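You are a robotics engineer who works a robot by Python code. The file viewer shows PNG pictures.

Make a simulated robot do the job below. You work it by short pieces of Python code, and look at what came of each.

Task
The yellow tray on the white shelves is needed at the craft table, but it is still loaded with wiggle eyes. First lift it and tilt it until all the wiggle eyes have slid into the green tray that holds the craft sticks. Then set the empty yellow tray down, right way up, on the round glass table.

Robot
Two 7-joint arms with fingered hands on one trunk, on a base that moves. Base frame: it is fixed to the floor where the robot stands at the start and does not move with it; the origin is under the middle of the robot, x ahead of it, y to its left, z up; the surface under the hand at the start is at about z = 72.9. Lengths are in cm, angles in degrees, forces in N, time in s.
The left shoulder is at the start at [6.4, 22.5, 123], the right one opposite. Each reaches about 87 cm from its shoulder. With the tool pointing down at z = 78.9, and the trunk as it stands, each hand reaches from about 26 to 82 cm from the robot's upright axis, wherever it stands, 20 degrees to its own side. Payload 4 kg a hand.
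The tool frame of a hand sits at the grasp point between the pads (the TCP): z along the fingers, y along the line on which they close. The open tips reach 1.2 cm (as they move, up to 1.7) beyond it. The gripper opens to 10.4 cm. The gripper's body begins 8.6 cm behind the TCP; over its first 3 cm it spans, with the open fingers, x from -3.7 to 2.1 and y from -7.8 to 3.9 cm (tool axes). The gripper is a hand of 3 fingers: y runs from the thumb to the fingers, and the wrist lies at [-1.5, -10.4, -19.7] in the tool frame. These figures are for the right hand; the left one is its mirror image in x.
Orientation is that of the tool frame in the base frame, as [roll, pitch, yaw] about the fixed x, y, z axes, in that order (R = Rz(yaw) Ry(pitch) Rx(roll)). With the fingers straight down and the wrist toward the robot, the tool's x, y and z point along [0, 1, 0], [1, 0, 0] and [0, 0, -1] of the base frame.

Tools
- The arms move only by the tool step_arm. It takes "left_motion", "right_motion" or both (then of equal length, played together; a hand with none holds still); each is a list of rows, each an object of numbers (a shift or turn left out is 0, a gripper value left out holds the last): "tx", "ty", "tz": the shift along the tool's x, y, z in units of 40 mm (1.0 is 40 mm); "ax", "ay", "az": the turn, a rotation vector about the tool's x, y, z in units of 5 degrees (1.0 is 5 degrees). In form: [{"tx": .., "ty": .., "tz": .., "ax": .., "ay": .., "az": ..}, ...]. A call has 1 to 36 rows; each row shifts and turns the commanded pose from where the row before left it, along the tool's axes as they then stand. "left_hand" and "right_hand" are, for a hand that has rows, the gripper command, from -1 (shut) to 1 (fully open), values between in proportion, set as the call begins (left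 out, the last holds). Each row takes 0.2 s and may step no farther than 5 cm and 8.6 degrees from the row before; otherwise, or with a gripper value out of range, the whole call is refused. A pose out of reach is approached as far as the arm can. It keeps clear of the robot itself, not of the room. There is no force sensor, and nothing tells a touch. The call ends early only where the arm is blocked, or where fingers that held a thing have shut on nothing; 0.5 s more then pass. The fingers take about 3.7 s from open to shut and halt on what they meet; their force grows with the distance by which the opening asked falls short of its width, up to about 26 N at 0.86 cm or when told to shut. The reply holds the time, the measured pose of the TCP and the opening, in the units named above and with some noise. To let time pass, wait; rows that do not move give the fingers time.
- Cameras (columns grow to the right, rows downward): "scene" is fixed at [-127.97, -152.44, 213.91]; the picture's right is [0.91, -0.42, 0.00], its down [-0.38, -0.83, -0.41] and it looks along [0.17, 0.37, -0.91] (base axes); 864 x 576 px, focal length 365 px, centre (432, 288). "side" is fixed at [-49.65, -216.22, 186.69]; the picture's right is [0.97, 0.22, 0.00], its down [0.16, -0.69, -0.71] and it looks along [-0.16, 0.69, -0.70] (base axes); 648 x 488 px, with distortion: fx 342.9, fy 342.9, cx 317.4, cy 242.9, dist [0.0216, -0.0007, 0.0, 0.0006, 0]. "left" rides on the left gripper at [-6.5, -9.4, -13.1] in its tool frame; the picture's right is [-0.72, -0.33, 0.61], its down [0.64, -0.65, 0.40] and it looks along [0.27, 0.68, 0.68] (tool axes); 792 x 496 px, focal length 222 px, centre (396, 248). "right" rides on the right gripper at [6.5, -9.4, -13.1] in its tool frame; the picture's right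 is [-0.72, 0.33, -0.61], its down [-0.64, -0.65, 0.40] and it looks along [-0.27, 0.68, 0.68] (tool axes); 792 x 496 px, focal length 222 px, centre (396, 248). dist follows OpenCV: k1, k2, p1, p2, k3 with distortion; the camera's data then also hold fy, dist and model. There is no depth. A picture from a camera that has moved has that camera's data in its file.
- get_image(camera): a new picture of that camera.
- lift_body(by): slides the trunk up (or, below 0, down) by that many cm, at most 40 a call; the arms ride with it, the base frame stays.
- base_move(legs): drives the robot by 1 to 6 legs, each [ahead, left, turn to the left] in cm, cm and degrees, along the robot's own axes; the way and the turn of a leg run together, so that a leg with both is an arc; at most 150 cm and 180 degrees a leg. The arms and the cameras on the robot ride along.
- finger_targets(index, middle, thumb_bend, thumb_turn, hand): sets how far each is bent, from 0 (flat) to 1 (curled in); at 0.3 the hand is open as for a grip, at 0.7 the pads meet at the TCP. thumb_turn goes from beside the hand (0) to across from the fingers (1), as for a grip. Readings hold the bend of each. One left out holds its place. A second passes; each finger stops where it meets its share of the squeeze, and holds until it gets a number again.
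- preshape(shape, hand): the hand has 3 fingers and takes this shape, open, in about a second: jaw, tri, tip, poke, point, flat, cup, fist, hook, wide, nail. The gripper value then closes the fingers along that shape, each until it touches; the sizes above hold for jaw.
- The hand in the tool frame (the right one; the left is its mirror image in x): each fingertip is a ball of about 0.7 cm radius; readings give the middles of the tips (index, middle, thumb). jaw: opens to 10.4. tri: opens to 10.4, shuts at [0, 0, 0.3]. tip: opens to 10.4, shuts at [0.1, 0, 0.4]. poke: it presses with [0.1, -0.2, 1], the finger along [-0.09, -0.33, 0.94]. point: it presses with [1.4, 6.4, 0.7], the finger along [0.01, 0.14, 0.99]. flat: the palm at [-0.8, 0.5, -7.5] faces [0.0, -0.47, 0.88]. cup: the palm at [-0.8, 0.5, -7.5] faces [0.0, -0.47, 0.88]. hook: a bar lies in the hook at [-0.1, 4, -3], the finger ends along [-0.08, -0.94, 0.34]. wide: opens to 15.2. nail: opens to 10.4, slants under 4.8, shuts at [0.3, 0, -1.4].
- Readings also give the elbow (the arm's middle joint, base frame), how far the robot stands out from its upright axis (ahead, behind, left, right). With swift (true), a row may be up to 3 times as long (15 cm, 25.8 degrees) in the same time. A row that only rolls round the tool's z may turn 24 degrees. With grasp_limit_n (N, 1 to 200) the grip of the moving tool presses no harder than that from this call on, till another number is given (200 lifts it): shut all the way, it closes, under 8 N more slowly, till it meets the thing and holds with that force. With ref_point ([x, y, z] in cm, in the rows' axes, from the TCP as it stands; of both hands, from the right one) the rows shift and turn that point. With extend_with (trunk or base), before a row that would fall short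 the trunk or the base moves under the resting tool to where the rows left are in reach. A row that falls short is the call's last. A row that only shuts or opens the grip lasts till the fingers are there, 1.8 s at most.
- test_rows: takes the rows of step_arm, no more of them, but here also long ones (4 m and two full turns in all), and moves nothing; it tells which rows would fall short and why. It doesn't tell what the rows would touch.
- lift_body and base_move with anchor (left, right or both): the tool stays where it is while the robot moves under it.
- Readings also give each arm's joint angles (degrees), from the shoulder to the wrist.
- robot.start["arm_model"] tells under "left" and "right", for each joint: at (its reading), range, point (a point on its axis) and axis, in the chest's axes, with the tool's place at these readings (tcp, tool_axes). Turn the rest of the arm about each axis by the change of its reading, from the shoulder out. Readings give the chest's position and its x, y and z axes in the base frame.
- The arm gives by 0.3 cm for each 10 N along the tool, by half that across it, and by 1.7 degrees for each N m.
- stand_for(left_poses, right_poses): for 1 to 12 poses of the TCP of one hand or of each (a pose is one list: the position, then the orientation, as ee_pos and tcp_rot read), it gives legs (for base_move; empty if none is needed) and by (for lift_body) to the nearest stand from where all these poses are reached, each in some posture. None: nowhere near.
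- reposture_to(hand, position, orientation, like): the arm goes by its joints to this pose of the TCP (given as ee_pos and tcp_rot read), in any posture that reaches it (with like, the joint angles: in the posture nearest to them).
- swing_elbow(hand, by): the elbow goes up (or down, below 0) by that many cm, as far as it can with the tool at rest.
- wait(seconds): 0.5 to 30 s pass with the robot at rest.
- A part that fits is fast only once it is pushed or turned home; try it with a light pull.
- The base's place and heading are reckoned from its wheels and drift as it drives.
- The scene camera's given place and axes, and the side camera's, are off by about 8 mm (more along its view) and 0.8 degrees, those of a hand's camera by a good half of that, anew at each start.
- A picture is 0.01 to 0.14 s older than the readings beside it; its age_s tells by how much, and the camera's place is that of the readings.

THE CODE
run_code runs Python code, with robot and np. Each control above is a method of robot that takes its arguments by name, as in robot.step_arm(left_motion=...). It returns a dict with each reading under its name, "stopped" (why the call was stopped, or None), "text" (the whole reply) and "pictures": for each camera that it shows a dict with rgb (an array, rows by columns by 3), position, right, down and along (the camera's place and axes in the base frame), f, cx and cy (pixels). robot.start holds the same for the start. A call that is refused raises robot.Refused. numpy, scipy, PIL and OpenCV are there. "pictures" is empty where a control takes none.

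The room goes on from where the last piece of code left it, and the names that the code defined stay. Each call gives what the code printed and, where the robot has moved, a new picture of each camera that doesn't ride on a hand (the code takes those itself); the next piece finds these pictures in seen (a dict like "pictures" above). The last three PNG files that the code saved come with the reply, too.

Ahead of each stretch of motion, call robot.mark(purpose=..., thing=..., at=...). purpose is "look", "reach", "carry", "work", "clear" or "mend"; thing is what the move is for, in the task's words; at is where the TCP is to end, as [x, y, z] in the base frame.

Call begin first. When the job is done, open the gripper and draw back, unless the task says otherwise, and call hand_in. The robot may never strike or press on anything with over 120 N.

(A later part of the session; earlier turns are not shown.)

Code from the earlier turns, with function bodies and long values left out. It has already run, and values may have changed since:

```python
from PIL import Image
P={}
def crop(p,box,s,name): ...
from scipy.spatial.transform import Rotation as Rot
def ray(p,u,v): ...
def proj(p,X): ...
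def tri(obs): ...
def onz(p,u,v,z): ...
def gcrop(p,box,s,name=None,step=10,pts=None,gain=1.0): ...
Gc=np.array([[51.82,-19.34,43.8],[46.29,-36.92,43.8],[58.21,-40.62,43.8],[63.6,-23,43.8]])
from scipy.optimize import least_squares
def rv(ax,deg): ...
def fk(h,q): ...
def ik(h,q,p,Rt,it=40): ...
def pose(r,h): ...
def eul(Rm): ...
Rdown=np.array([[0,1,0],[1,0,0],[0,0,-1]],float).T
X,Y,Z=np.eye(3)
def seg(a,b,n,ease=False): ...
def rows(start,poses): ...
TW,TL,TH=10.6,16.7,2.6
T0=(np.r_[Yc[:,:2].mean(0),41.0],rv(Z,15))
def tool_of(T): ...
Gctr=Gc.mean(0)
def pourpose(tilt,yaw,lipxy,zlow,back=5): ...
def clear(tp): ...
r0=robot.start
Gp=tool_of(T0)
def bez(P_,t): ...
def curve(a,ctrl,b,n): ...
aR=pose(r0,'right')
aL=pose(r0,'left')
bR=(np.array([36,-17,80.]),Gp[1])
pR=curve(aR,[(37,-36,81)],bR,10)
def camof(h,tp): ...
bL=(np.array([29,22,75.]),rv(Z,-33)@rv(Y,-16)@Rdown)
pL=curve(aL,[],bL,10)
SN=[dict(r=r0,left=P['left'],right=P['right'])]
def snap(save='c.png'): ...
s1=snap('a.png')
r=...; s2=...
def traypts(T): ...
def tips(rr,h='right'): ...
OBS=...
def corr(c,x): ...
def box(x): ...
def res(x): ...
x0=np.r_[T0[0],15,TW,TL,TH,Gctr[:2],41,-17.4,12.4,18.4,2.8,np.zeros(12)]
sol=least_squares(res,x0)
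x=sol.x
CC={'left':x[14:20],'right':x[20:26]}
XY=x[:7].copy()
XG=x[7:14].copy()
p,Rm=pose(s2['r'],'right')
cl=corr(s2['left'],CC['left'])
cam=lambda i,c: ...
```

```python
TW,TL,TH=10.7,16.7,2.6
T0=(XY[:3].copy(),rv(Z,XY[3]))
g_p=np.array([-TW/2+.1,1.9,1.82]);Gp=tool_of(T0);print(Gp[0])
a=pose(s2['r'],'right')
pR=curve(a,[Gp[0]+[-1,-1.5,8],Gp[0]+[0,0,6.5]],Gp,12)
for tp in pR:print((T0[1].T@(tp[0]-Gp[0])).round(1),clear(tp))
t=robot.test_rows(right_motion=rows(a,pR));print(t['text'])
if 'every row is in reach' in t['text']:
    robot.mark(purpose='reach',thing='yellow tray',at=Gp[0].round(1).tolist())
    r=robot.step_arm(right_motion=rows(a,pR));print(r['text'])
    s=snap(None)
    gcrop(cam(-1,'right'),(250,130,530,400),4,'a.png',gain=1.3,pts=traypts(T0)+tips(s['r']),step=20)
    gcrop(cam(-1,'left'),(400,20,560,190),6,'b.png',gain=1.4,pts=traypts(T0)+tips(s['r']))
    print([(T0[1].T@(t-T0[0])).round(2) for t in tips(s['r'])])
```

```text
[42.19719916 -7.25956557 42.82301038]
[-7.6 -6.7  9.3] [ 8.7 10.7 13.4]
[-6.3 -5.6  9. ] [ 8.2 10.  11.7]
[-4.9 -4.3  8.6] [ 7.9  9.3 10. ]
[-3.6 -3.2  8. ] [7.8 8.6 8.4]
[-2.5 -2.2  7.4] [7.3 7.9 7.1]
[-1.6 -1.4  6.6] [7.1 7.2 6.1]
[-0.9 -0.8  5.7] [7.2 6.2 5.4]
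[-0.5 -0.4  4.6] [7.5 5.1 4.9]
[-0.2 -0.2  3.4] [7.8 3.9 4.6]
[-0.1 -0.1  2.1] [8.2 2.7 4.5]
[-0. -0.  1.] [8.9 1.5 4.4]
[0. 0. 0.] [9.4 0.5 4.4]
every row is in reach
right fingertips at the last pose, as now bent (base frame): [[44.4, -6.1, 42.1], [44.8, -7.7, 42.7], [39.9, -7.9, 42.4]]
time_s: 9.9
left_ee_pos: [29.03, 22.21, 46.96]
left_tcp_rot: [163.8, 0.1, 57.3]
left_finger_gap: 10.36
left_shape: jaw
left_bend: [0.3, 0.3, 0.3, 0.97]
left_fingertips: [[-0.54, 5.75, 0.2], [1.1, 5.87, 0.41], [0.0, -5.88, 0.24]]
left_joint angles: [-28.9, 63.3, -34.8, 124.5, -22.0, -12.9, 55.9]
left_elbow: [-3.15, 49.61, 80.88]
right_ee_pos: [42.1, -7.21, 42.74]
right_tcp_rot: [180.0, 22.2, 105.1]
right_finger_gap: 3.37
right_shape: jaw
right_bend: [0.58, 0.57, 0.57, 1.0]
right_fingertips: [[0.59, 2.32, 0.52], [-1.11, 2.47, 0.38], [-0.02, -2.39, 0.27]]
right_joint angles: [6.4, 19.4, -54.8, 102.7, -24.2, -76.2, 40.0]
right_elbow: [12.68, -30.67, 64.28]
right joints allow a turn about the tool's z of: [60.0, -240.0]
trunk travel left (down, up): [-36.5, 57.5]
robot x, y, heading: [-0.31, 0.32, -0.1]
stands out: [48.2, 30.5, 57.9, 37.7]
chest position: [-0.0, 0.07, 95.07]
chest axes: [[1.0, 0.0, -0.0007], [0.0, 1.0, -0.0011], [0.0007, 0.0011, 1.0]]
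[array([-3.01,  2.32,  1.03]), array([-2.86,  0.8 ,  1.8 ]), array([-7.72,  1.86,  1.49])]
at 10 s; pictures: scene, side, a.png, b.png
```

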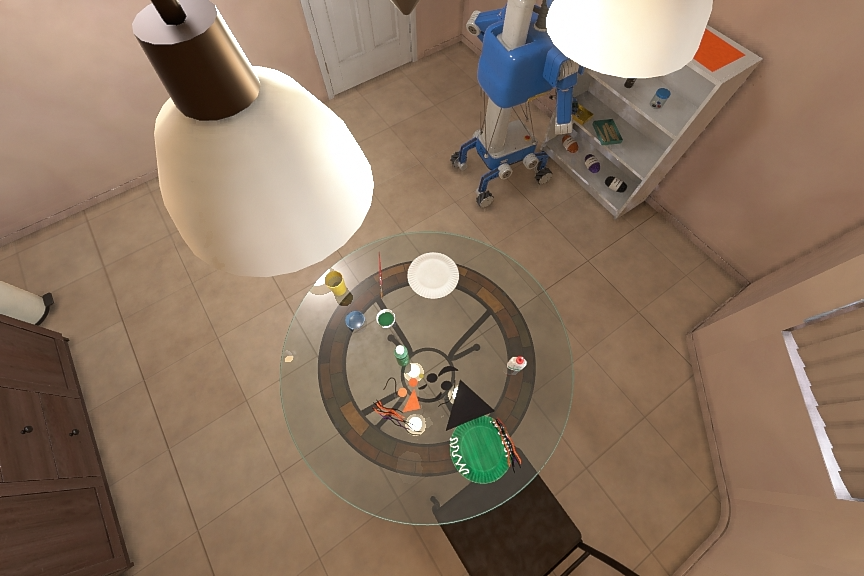

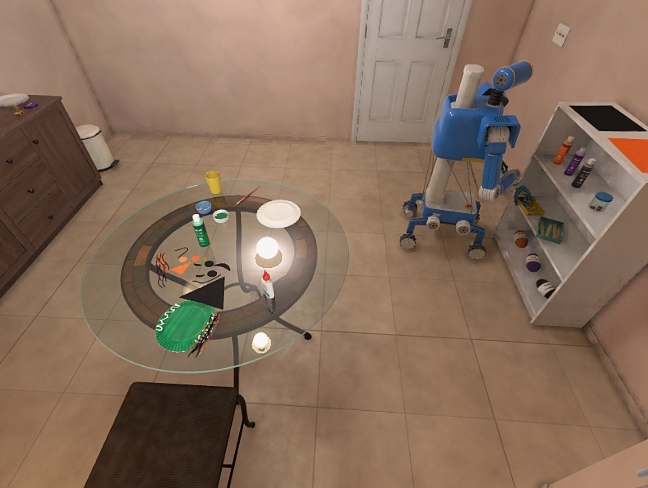

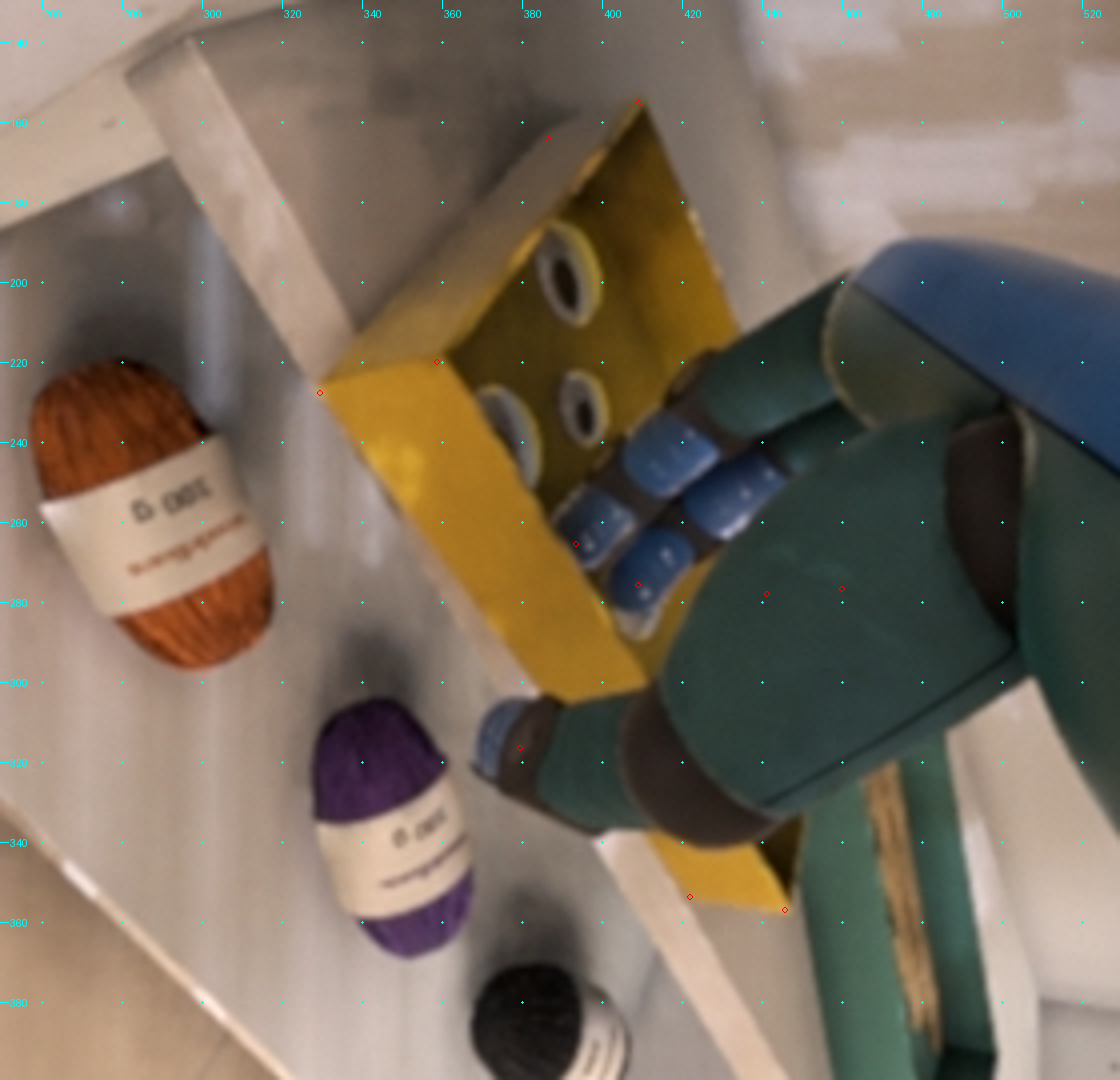

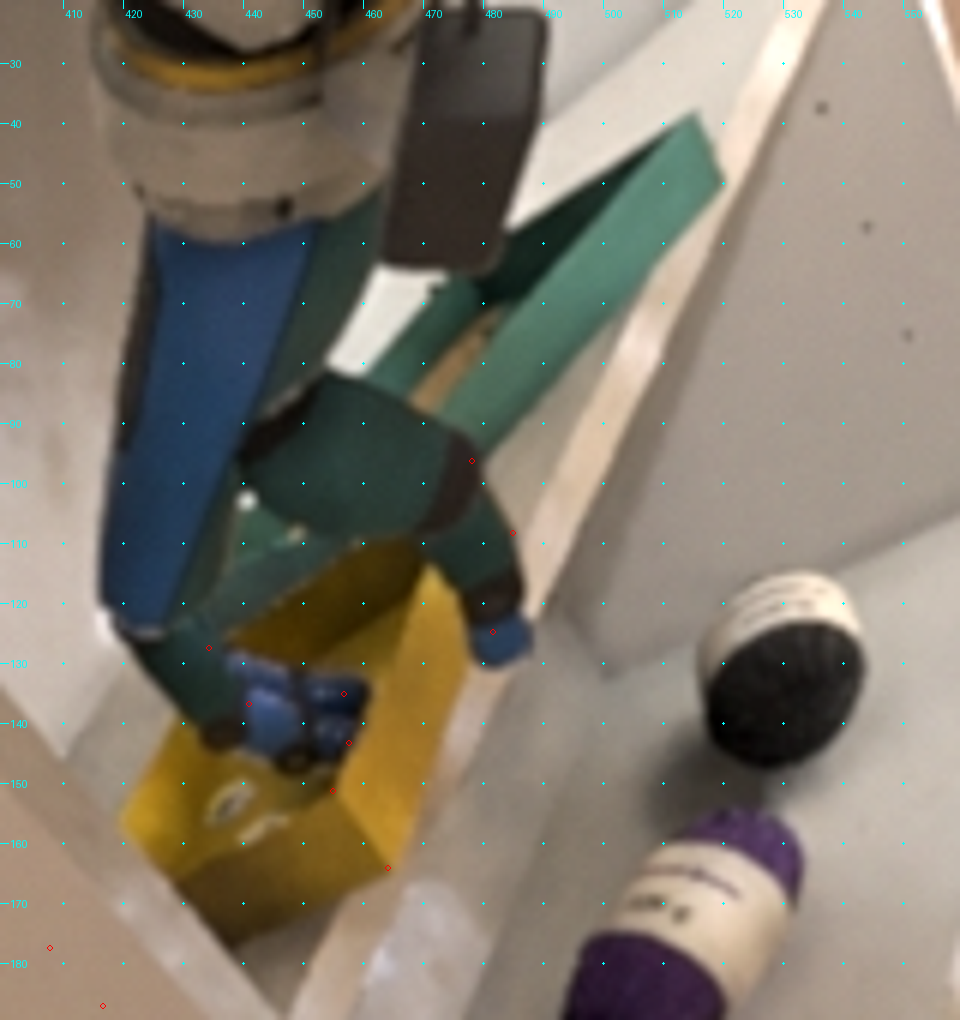

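```python
a=pose(s['r'],'right');b=(a[0]+[.1,0,.25],a[1])
r=robot.step_arm(right_motion=rows(a,[b])+[{}]*2,right_hand=-1);print(r['text'])
s=snap(None)
gcrop(cam(-1,'right'),(250,130,530,400),4,'a.png',gain=1.3,pts=traypts(T0)+tips(s['r']),step=20)
gcrop(cam(-1,'left'),(400,20,560,190),6,'b.png',gain=1.4,pts=traypts(T0)+tips(s['r']))
print([(T0[1].T@(t-T0[0])).round(2) for t in tips(s['r'])],s['r']['right_finger_gap'])
```

```text
time_s: 10.9
left_ee_pos: [29.04, 22.21, 46.94]
left_tcp_rot: [163.8, 0.2, 57.3]
left_finger_gap: 10.36
left_shape: jaw
left_bend: [0.3, 0.3, 0.3, 0.97]
left_fingertips: [[-0.54, 5.75, 0.2], [1.1, 5.87, 0.41], [0.0, -5.88, 0.24]]
left_joint angles: [-28.9, 63.3, -34.8, 124.5, -22.0, -12.9, 55.9]
left_elbow: [-3.15, 49.61, 80.88]
right_ee_pos: [42.24, -7.16, 42.84]
right_tcp_rot: [-179.9, 22.2, 105.1]
right_finger_gap: 1.14
right_shape: jaw
right_bend: [0.67, 0.68, 0.64, 1.0]
right_fingertips: [[0.58, 1.06, 0.37], [-1.04, 1.05, 0.38], [0.12, -1.55, 0.28]]
right_joint angles: [6.6, 19.4, -54.7, 103.0, -23.9, -76.4, 39.7]
right_elbow: [12.66, -30.68, 64.48]
right joints allow a turn about the tool's z of: [60.0, -240.0]
trunk travel left (down, up): [-36.5, 57.5]
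robot x, y, heading: [-0.31, 0.32, -0.1]
stands out: [47.2, 30.5, 57.9, 37.7]
chest position: [0.02, 0.07, 95.06]
chest axes: [[1.0, 0.0, -0.0009], [0.0, 1.0, -0.0011], [0.0009, 0.0011, 1.0]]
[array([-4.12,  2.38,  1.27]), array([-4.13,  0.88,  1.88]), array([-6.73,  1.99,  1.53])] 1.14
at 11 s; pictures: scene, side, a.png, b.png
```

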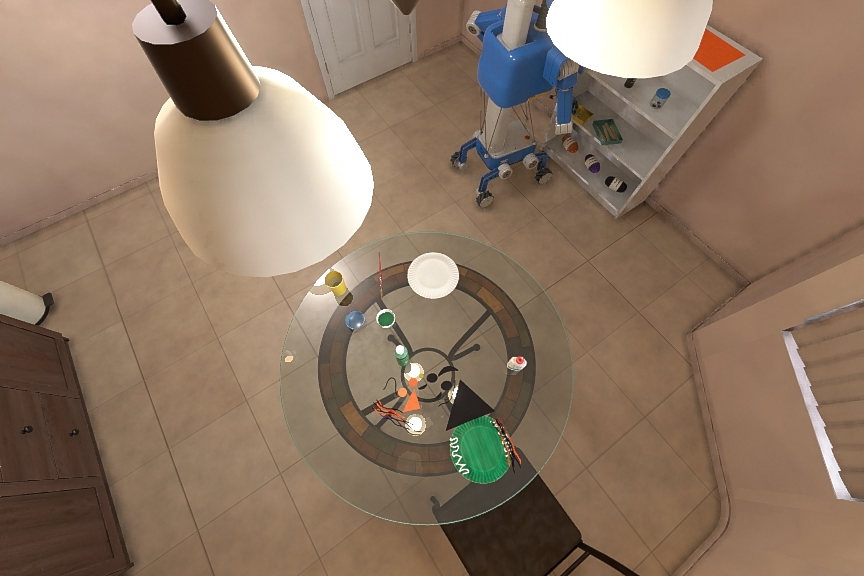

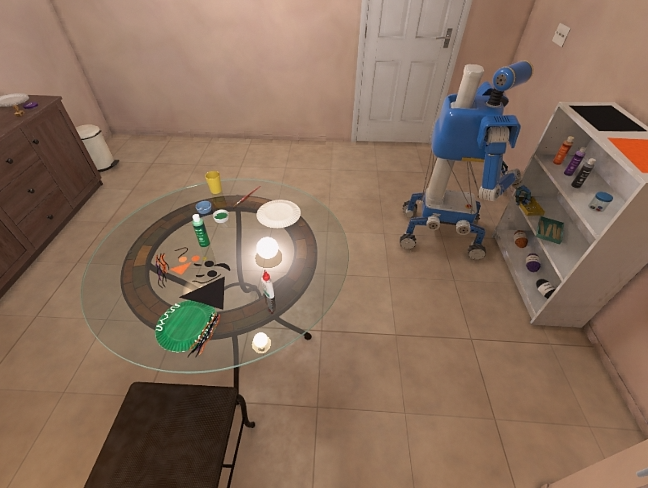

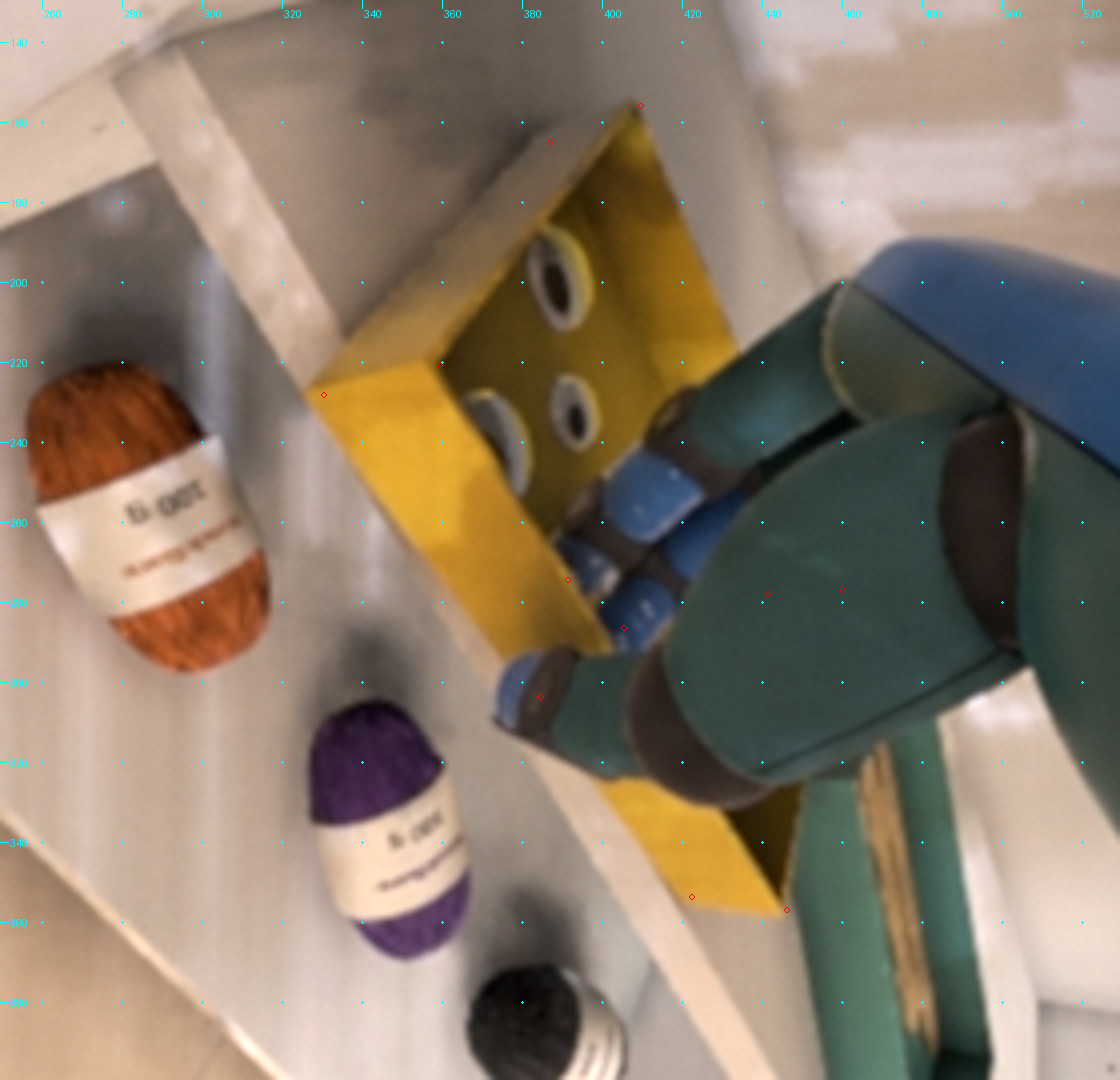

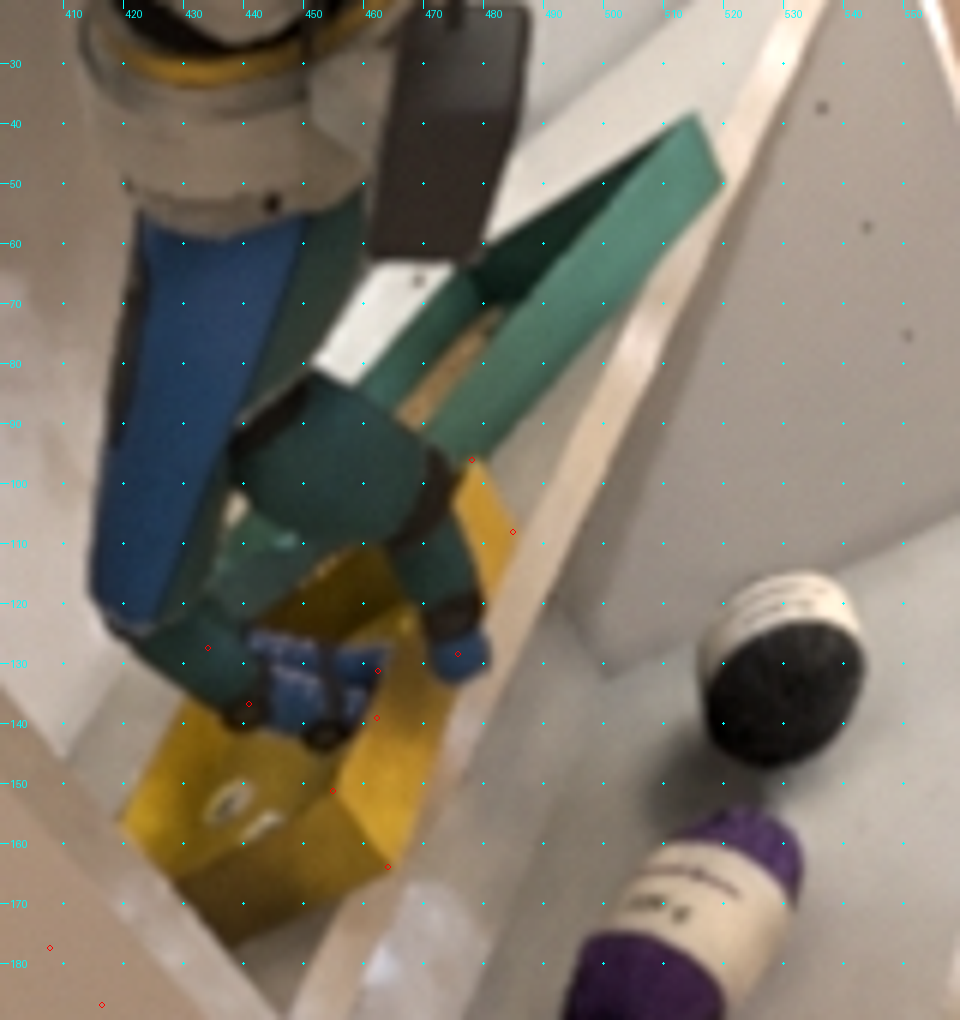

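```python
s=snap(None);print(s['r']['time_s'],s['r']['right_finger_gap'],s['r']['right_fingertips'],s['r']['right_bend'])
if s['r']['right_finger_gap']>.5:
    r=robot.wait(seconds=1);s=snap(None);print(s['r']['time_s'],s['r']['right_finger_gap'],s['r']['right_fingertips'],s['r']['right_bend'])
gcrop(cam(-1,'right'),(250,130,530,400),4,'a.png',gain=1.3,pts=traypts(T0)+tips(s['r']),step=20)
gcrop(cam(-1,'left'),(400,20,560,190),6,'b.png',gain=1.4,pts=traypts(T0)+tips(s['r']))
print([(T0[1].T@(t-T0[0])).round(2) for t in tips(s['r'])])
```

```text
10.9 1.14 [[0.58, 1.06, 0.37], [-1.04, 1.05, 0.38], [0.12, -1.55, 0.28]] [0.67, 0.68, 0.64, 1.0]
12.2 0.0 [[0.63, 0.35, 0.46], [-0.78, 0.26, 0.35], [0.14, -0.79, 0.16]] [0.71, 0.71, 0.69, 1.0]
[array([-4.83,  2.41,  1.17]), array([-4.92,  1.15,  1.81]), array([-5.97,  2.07,  1.64])]
at 12 s; pictures: scene, side, a.png, b.png
```

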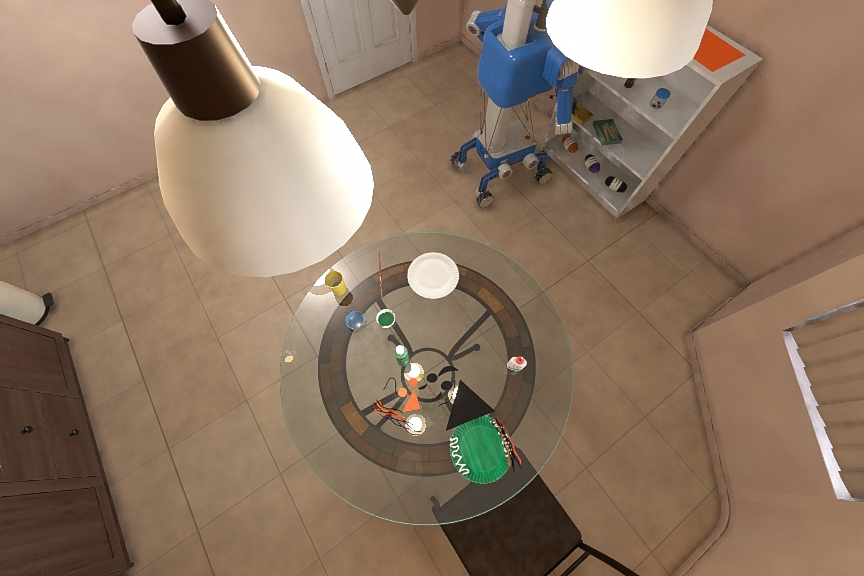

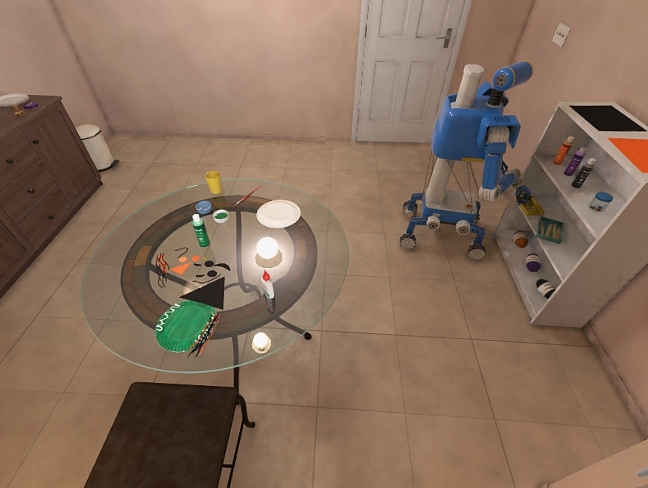

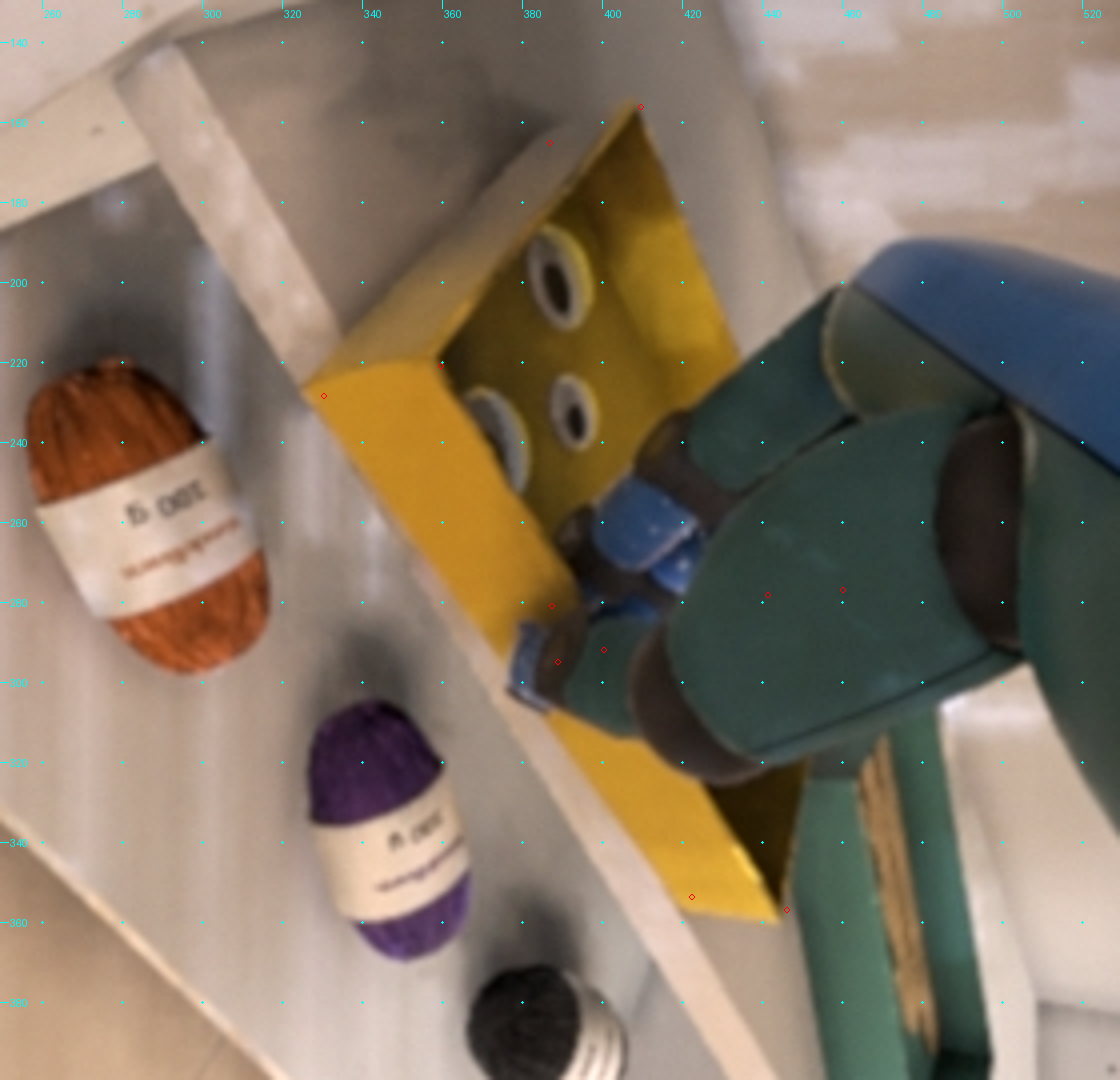

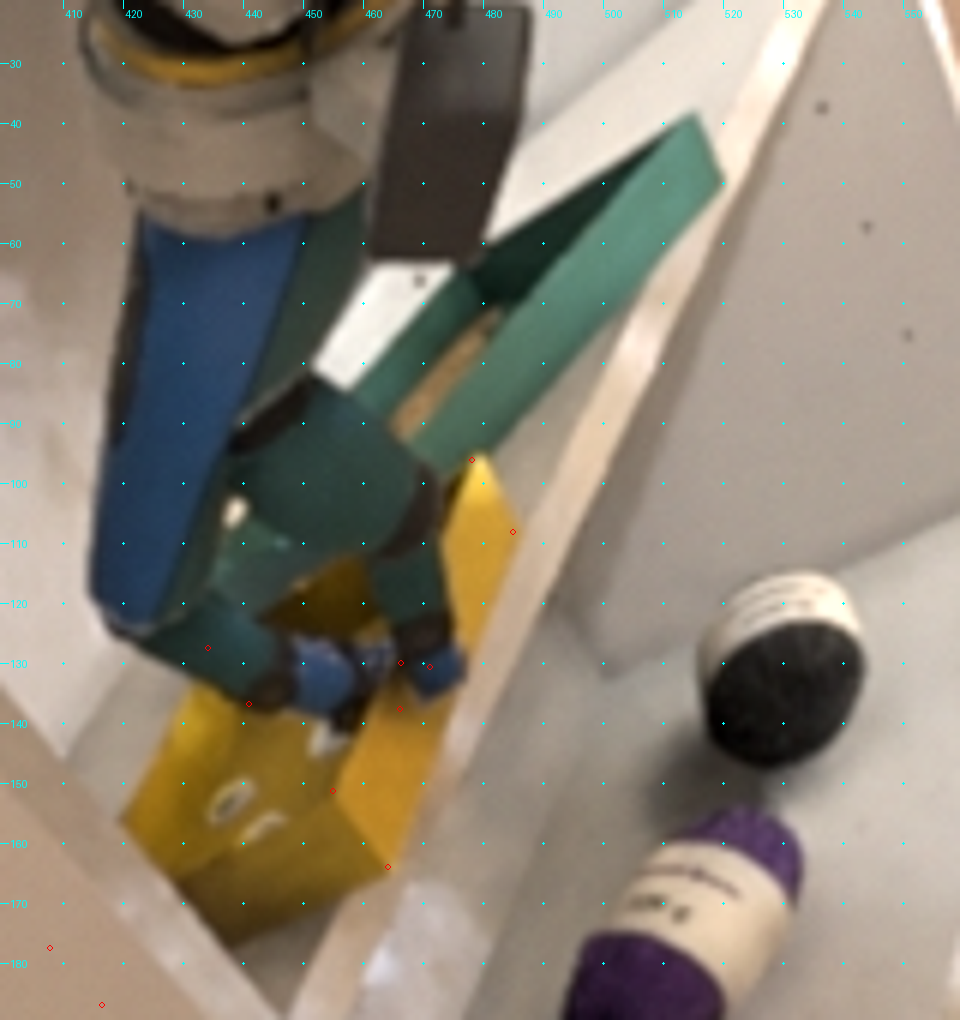

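```python
a=pose(s['r'],'right');Ag=a
Trel=(a[1].T@(T0[0]+T0[1]@[-.15,0,0]-a[0]),a[1].T@T0[1]);Trel0=Trel
def tray_of(tp): return tp[0]+tp[1]@Trel[0],tp[1]@Trel[1]
def tool_of(T):
    Rm=T[1]@Trel[1].T;return T[0]-Rm@Trel[0],Rm
b=(a[0]+[0,0,5],a[1])
robot.mark(purpose='carry',thing='yellow tray',at=b[0].round(1).tolist())
r=robot.step_arm(right_motion=rows(a,seg(a,b,6,True)));print(r['stopped'],r['right_ee_pos'],r['right_fingertips'])
s=snap('c.png');T=tray_of(pose(s['r'],'right'))
gcrop(cam(-1,'right'),(250,130,530,400),4,'a.png',gain=1.3,pts=traypts(T),step=20)
gcrop(cam(-1,'left'),(380,0,540,170),6,'b.png',gain=1.4,pts=traypts(T))
```

```text
None [42.27, -7.18, 47.82] [[0.68, 0.34, 0.39], [-1.2, 0.27, 0.43], [0.05, -0.73, 0.1]]
at 14 s; pictures: scene, side, c.png, a.png, b.png
```

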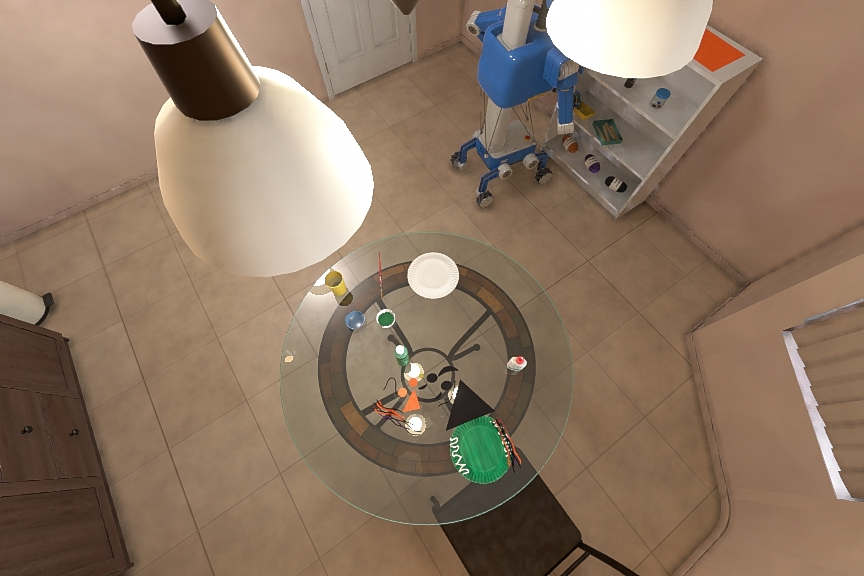

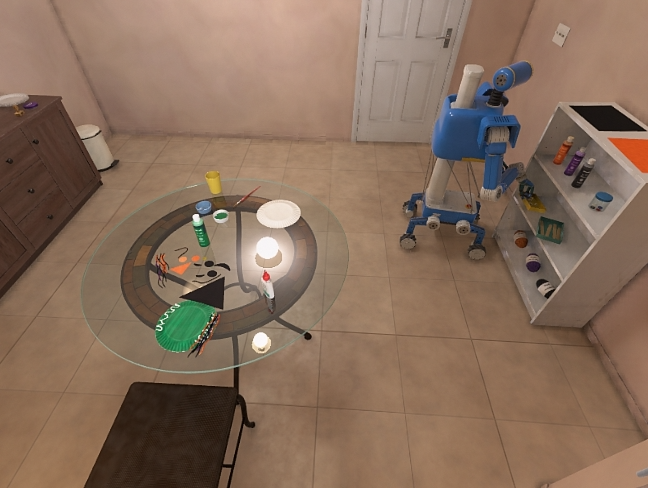

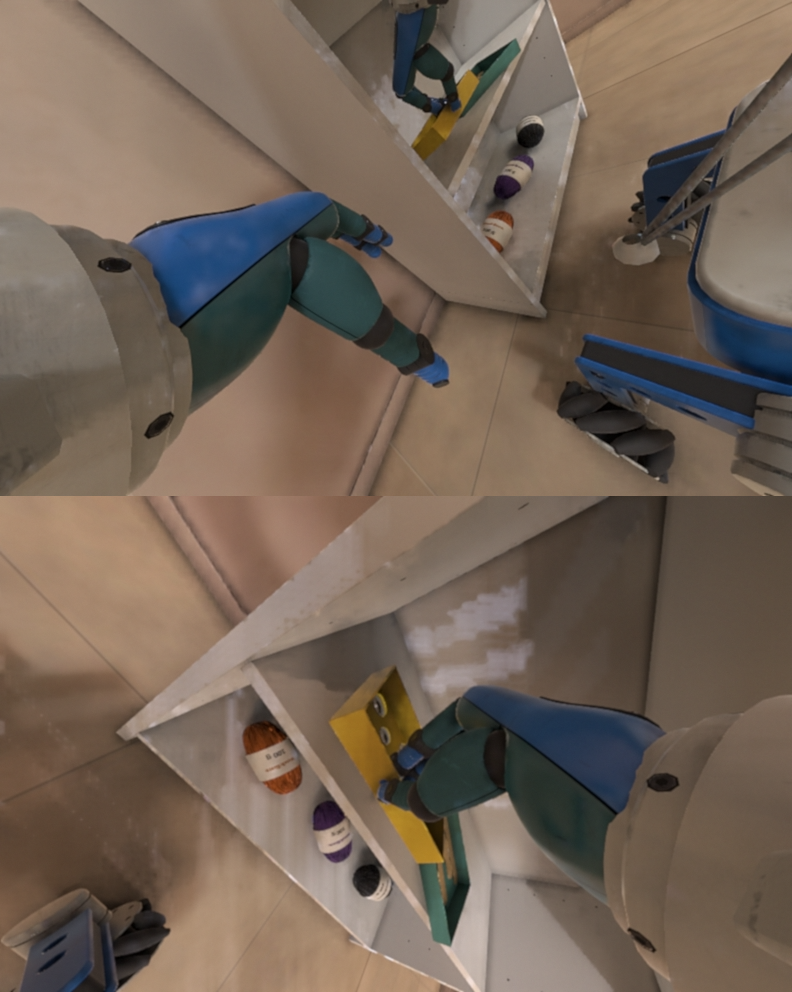

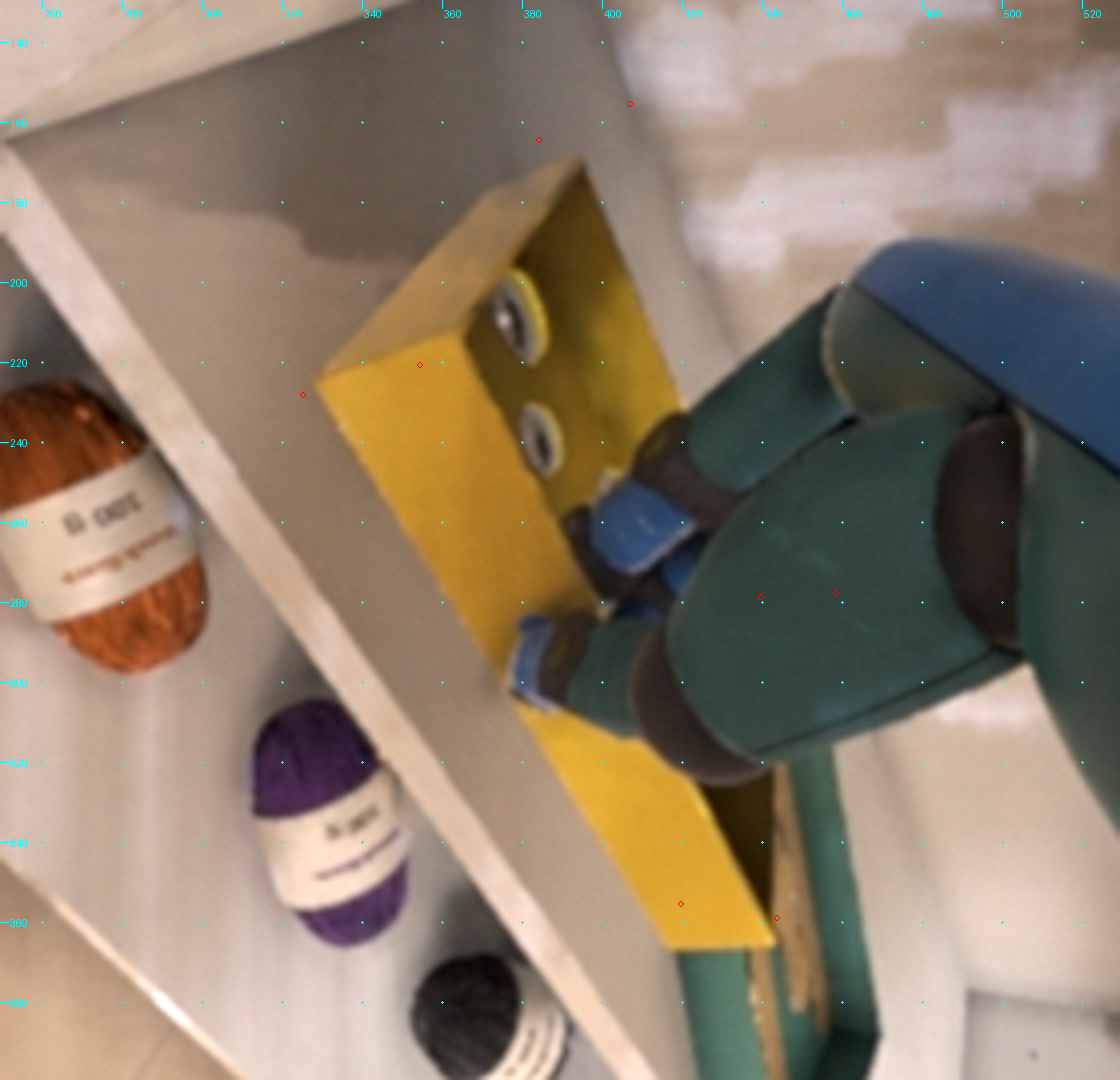

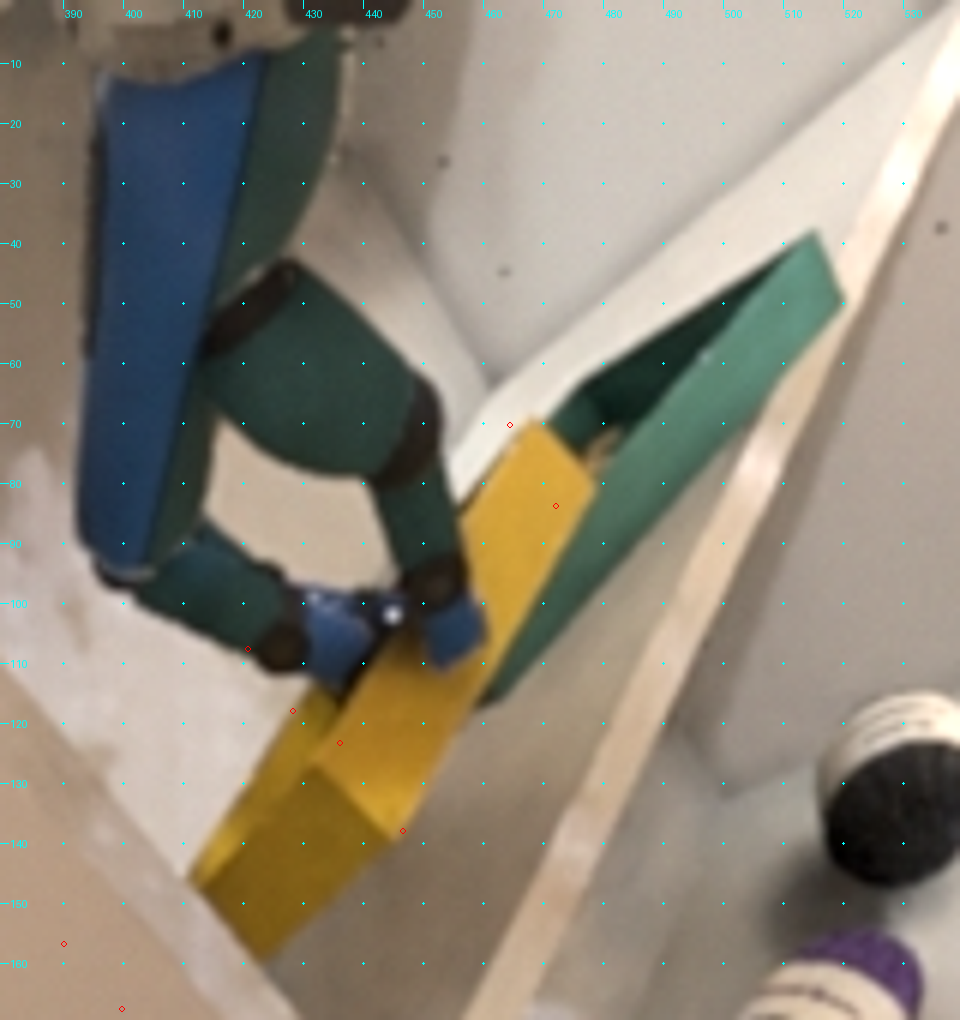

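```python
def fit_tray(obs,i=-1):
    tp=pose(SN[i]['r'],'right');Tn=(tp[0]+tp[1]@Trel0[0],tp[1]@Trel0[1]);piv=tp[0]+tp[1]@[0,-.2,.3]
    def mk(x):
        Q=Tn[1]@Rot.from_rotvec(np.radians(x[:3])).as_matrix()@Tn[1].T
        return piv+Q@(Tn[0]-piv)+Tn[1]@x[3:],Q@Tn[1]
    def f(x):
        pts=traypts(mk(x));e=[]
        for c,k,u,v in obs:e+=list(proj(cam(i,c),pts[k])-[u,v])
        return e+list(x[3:]/.4)
    so=least_squares(f,np.zeros(6));T=mk(so.x)
    print('in hand',so.x.round(2),'rms',np.sqrt(np.mean(so.fun**2)).round(2),'tray',T[0].round(2),eul(T[1]).round(1),'zmin',np.array(traypts(T))[:,2].min().round(2))
    return (tp[1].T@(T[0]-tp[0]),tp[1].T@T[1])
Trel=fit_tray([('right',0,394.3,168.3),('right',3,363.7,212),('right',7,328.7,225),('right',2,443.5,365.7),('right',6,416.5,366.5),('right',4,374.5,177.5),('left',2,468.3,68.5),('left',6,479,80.7),('left',3,431.7,126.7),('left',7,445.3,139.5)])
s=snap(None);print(s['r']['time_s'],s['r']['right_fingertips'])
T=tray_of(pose(s['r'],'right'))
gcrop(cam(-1,'right'),(250,130,530,400),4,'a.png',gain=1.3,pts=traypts(T),step=20)
```

```text
in hand [ 0.99 11.34 -5.13  0.08  0.02  0.05] rms 0.84 tray [47.24 -8.3  45.  ] [ 0.6 11.5 10.1] zmin 43.86
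13.6 [[0.68, 0.34, 0.39], [-1.2, 0.27, 0.43], [0.05, -0.73, 0.1]]
at 14 s; pictures: a.png
```

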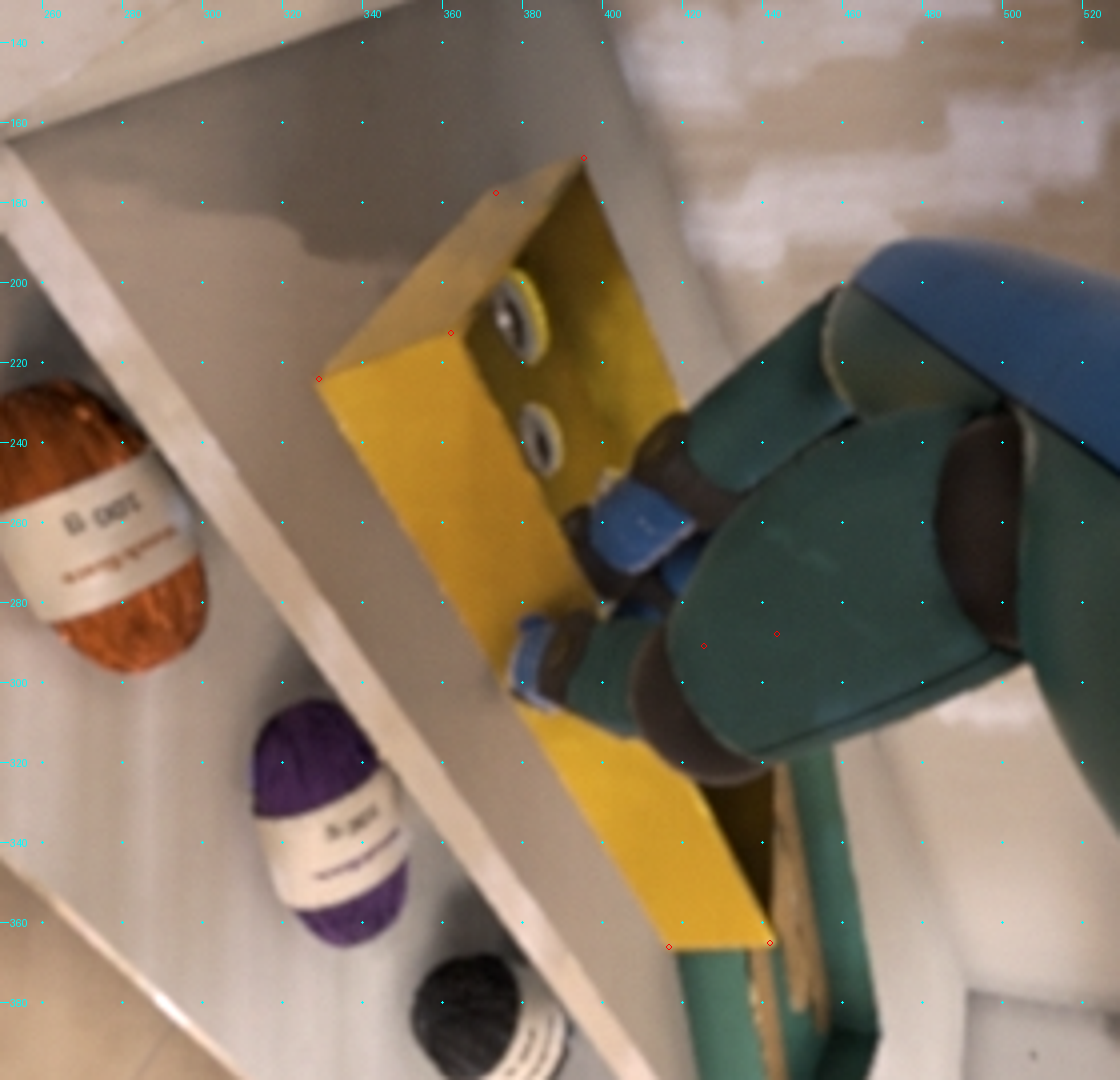

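```python
from scipy.interpolate import PchipInterpolator
Gb=np.array(box(XG))
def params(T):
    e=eul(T[1]);lip=T[0]+T[1]@[0,-TL/2,TH]
    return [e[0],e[2],lip[0],lip[1],np.array(traypts(T))[:,2].min(),e[1]]
def keypath(keys):
    tp=pose(SN[-1]['r'],'right');k0=params(tray_of(tp))
    ts=[0]+[k[0] for k in keys];f=PchipInterpolator(ts,np.array([k0]+[k[1:] for k in keys]));out=[]
    for t in range(1,ts[-1]+1):
        v=f(t);out.append(tool_of(pourpose(v[0],v[1],v[2:4],v[4],v[5])))
    return tp,out
def report(pp):
    rr=SN[-1]['r'];q=rr['right_joint angles'];ch=np.array(rr['chest position']);Rc=np.array(rr['chest axes']).T
    for tp in pp:
        q,e=ik('right',q,Rc.T@(tp[0]-ch),Rc.T@tp[1]);print(np.round(params(tray_of(tp)),1),tp[0].round(1),clear(tp),q.round(0),round(e,1))
a,pR=keypath([(2,1,8.5,49.4,-17.8,45.0,9),(7,6,-3,50.7,-26.5,45.2,7),(11,20,-9,51.8,-29,44.9,7),(18,48,-14,52.8,-29,44.7,6)])
report(pR);print(robot.test_rows(right_motion=rows(a,pR))['text'])
```

```text
[  0.7   9.5  49.3 -17.   44.6  10. ] [42.4 -7.6 48.3] [6.8 6.1 4.8] [  7.  21. -53. 113. -22. -83.  36.] 0.0
[  1.    8.5  49.4 -17.8  45.    9. ] [42.7 -8.3 48.6] [6.8 6.4 5.6] [  7.  22. -52. 113. -23. -83.  37.] 0.0
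[  1.5   6.9  49.6 -19.1  45.1   8.4] [43.2 -9.5 48.7] [6.6 6.5 6.9] [  6.  23. -51. 114. -22. -82.  38.] 0.0
[  2.2   4.5  49.8 -21.1  45.1   7.8] [ 43.9 -11.2  48.7] [6.3 6.7 7.1] [  6.  24. -49. 114. -22. -82.  39.] 0.0
[  3.2   1.8  50.1 -23.2  45.2   7.4] [ 44.6 -13.   48.9] [5.8 6.9 7.2] [  5.  25. -46. 114. -21. -81.  41.] 0.0
[  4.5  -0.8  50.4 -25.2  45.2   7.1] [ 45.4 -14.7  49.1] [5.2 7.1 7.5] [  5.  26. -44. 114. -19. -80.  42.] 0.0
[  6.   -3.   50.7 -26.5  45.2   7. ] [ 46.2 -15.9  49.3] [4.5 7.4 7.8] [  5.  27. -41. 114. -18. -80.  43.] 0.0
[  8.4  -4.8  51.  -27.4  45.2   7. ] [ 46.8 -16.7  49.7] [3.8 7.8 8.2] [  4.  27. -39. 114. -16. -79.  44.] 0.0
[ 11.9  -6.4  51.3 -28.2  45.1   7. ] [ 47.5 -17.4  50.2] [3.2 8.4 8.9] [  4.  28. -36. 115. -13. -78.  45.] 0.0
[ 16.   -7.8  51.6 -28.8  45.    7. ] [ 48.1 -18.   50.8] [2.5 9.  9.8] [  3.  28. -33. 116.  -9. -76.  46.] 0.0
[ 20.   -9.   51.8 -29.   44.9   7. ] [ 48.6 -18.4  51.4] [ 1.9  9.6 10.6] [  2.  29. -30. 116.  -7. -74.  48.] 0.0
[ 23.7 -10.   52.  -29.   44.9   7. ] [ 49.1 -18.5  51.9] [ 1.5 10.2 11.3] [  2.  29. -28. 117.  -4. -73.  49.] 0.0
[ 27.6 -10.9  52.2 -29.   44.8   6.9] [ 49.4 -18.8  52.4] [ 1.3 10.7 12.1] [  1.  29. -26. 117.  -2. -71.  50.] 0.0
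[ 31.5 -11.8  52.3 -29.   44.8   6.8] [ 49.8 -19.   52.9] [ 1.2 11.1 13. ] [ -0.  29. -24. 118.   1. -68.  51.] 0.0
[ 35.5 -12.6  52.5 -29.   44.7   6.6] [ 50.  -19.3  53.4] [ 1.2 11.6 14. ] [ -1.  29. -21. 118.   4. -66.  52.] 0.0
[ 39.6 -13.2  52.6 -29.   44.7   6.4] [ 50.2 -19.7  53.8] [ 1.4 11.9 15.1] [ -3.  30. -19. 118.   7. -63.  53.] 0.0
[ 43.7 -13.7  52.7 -29.   44.7   6.2] [ 50.3 -20.2  54.3] [ 1.7 12.3 16.3] [ -4.  30. -17. 118.  10. -59.  54.] 0.0
[ 48.  -14.   52.8 -29.   44.7   6. ] [ 50.4 -20.7  54.6] [ 2.2 12.5 17.6] [ -6.  31. -15. 118.  13. -56.  54.] 0.0
every row is in reach
right fingertips at the last pose, as now bent (base frame): [[51.0, -20.0, 54.6], [50.5, -21.6, 53.8], [49.7, -20.3, 54.4]]
at 14 s; pictures: scene, side
```

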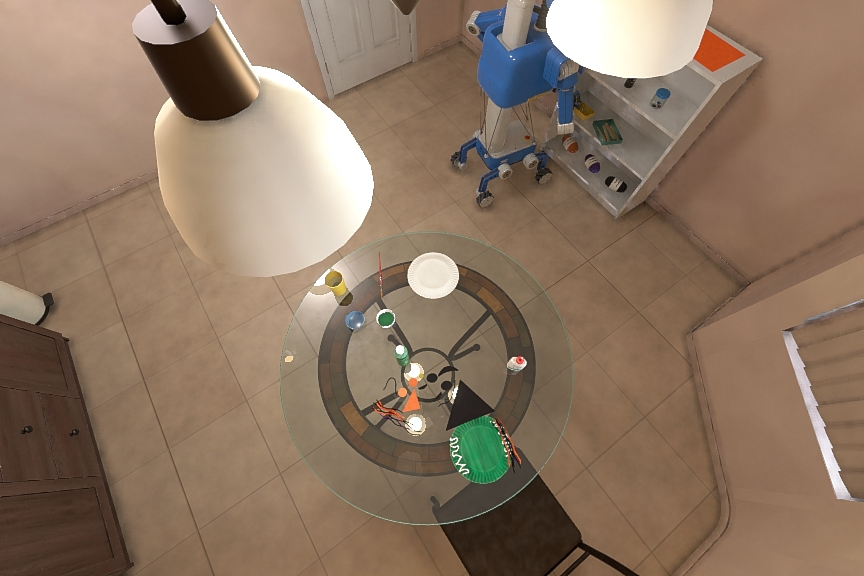

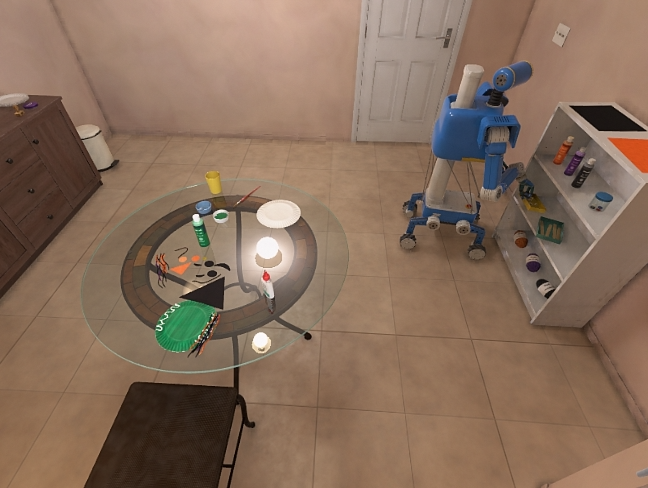

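```python
a,pR=keypath([(2,1,8.5,49.4,-17.8,45.0,9),(7,6,0,50.3,-26.5,45.2,6.5),(11,20,-4,51.0,-29,44.9,5.5),(15,37,-7.5,51.5,-29,44.8,5),(19,55,-12,52.8,-29,44.7,4)])
print([clear(tp)[0] for tp in pR])
t=robot.test_rows(right_motion=rows(a,pR))
if 'every row is in reach' in t['text'] and min(clear(tp)[0] for tp in pR)>2.7:
    robot.mark(purpose='work',thing='yellow tray, tilted over the green tray',at=pR[-1][0].round(1).tolist())
    r=robot.step_arm(right_motion=rows(a,pR));print(r['stopped'],r['right_ee_pos'],pR[-1][0],r['right_fingertips'],r['right_joint angles'])
    s=snap('c.png');T=tray_of(pose(s['r'],'right'))
    gcrop(cam(-1,'right'),(250,130,530,400),4,'a.png',gain=1.5,pts=traypts(T)+list(Gb[:4]),step=20)
    gcrop(cam(-1,'left'),(360,0,540,160),6,'b.png',gain=1.4,pts=traypts(T)+list(Gb[:4]))
```

```text
[np.float64(6.8), np.float64(6.8), np.float64(6.7), np.float64(6.5), np.float64(6.3), np.float64(6.0), np.float64(5.6), np.float64(5.2), np.float64(4.8), np.float64(4.4), np.float64(4.0), np.float64(3.7), np.float64(3.5), np.float64(3.4), np.float64(3.4), np.float64(3.5), np.float64(3.6), np.float64(3.9), np.float64(4.2)]
None [49.59, -21.72, 55.02] [ 49.67853357 -21.60607755  54.9189387 ] [[0.56, 0.23, 0.46], [-0.95, 0.34, 0.42], [0.05, -0.73, 0.1]] [-9.6, 36.0, -14.1, 117.8, 20.4, -44.4, 56.1]
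at 18 s; pictures: scene, side, c.png, a.png, b.png
```

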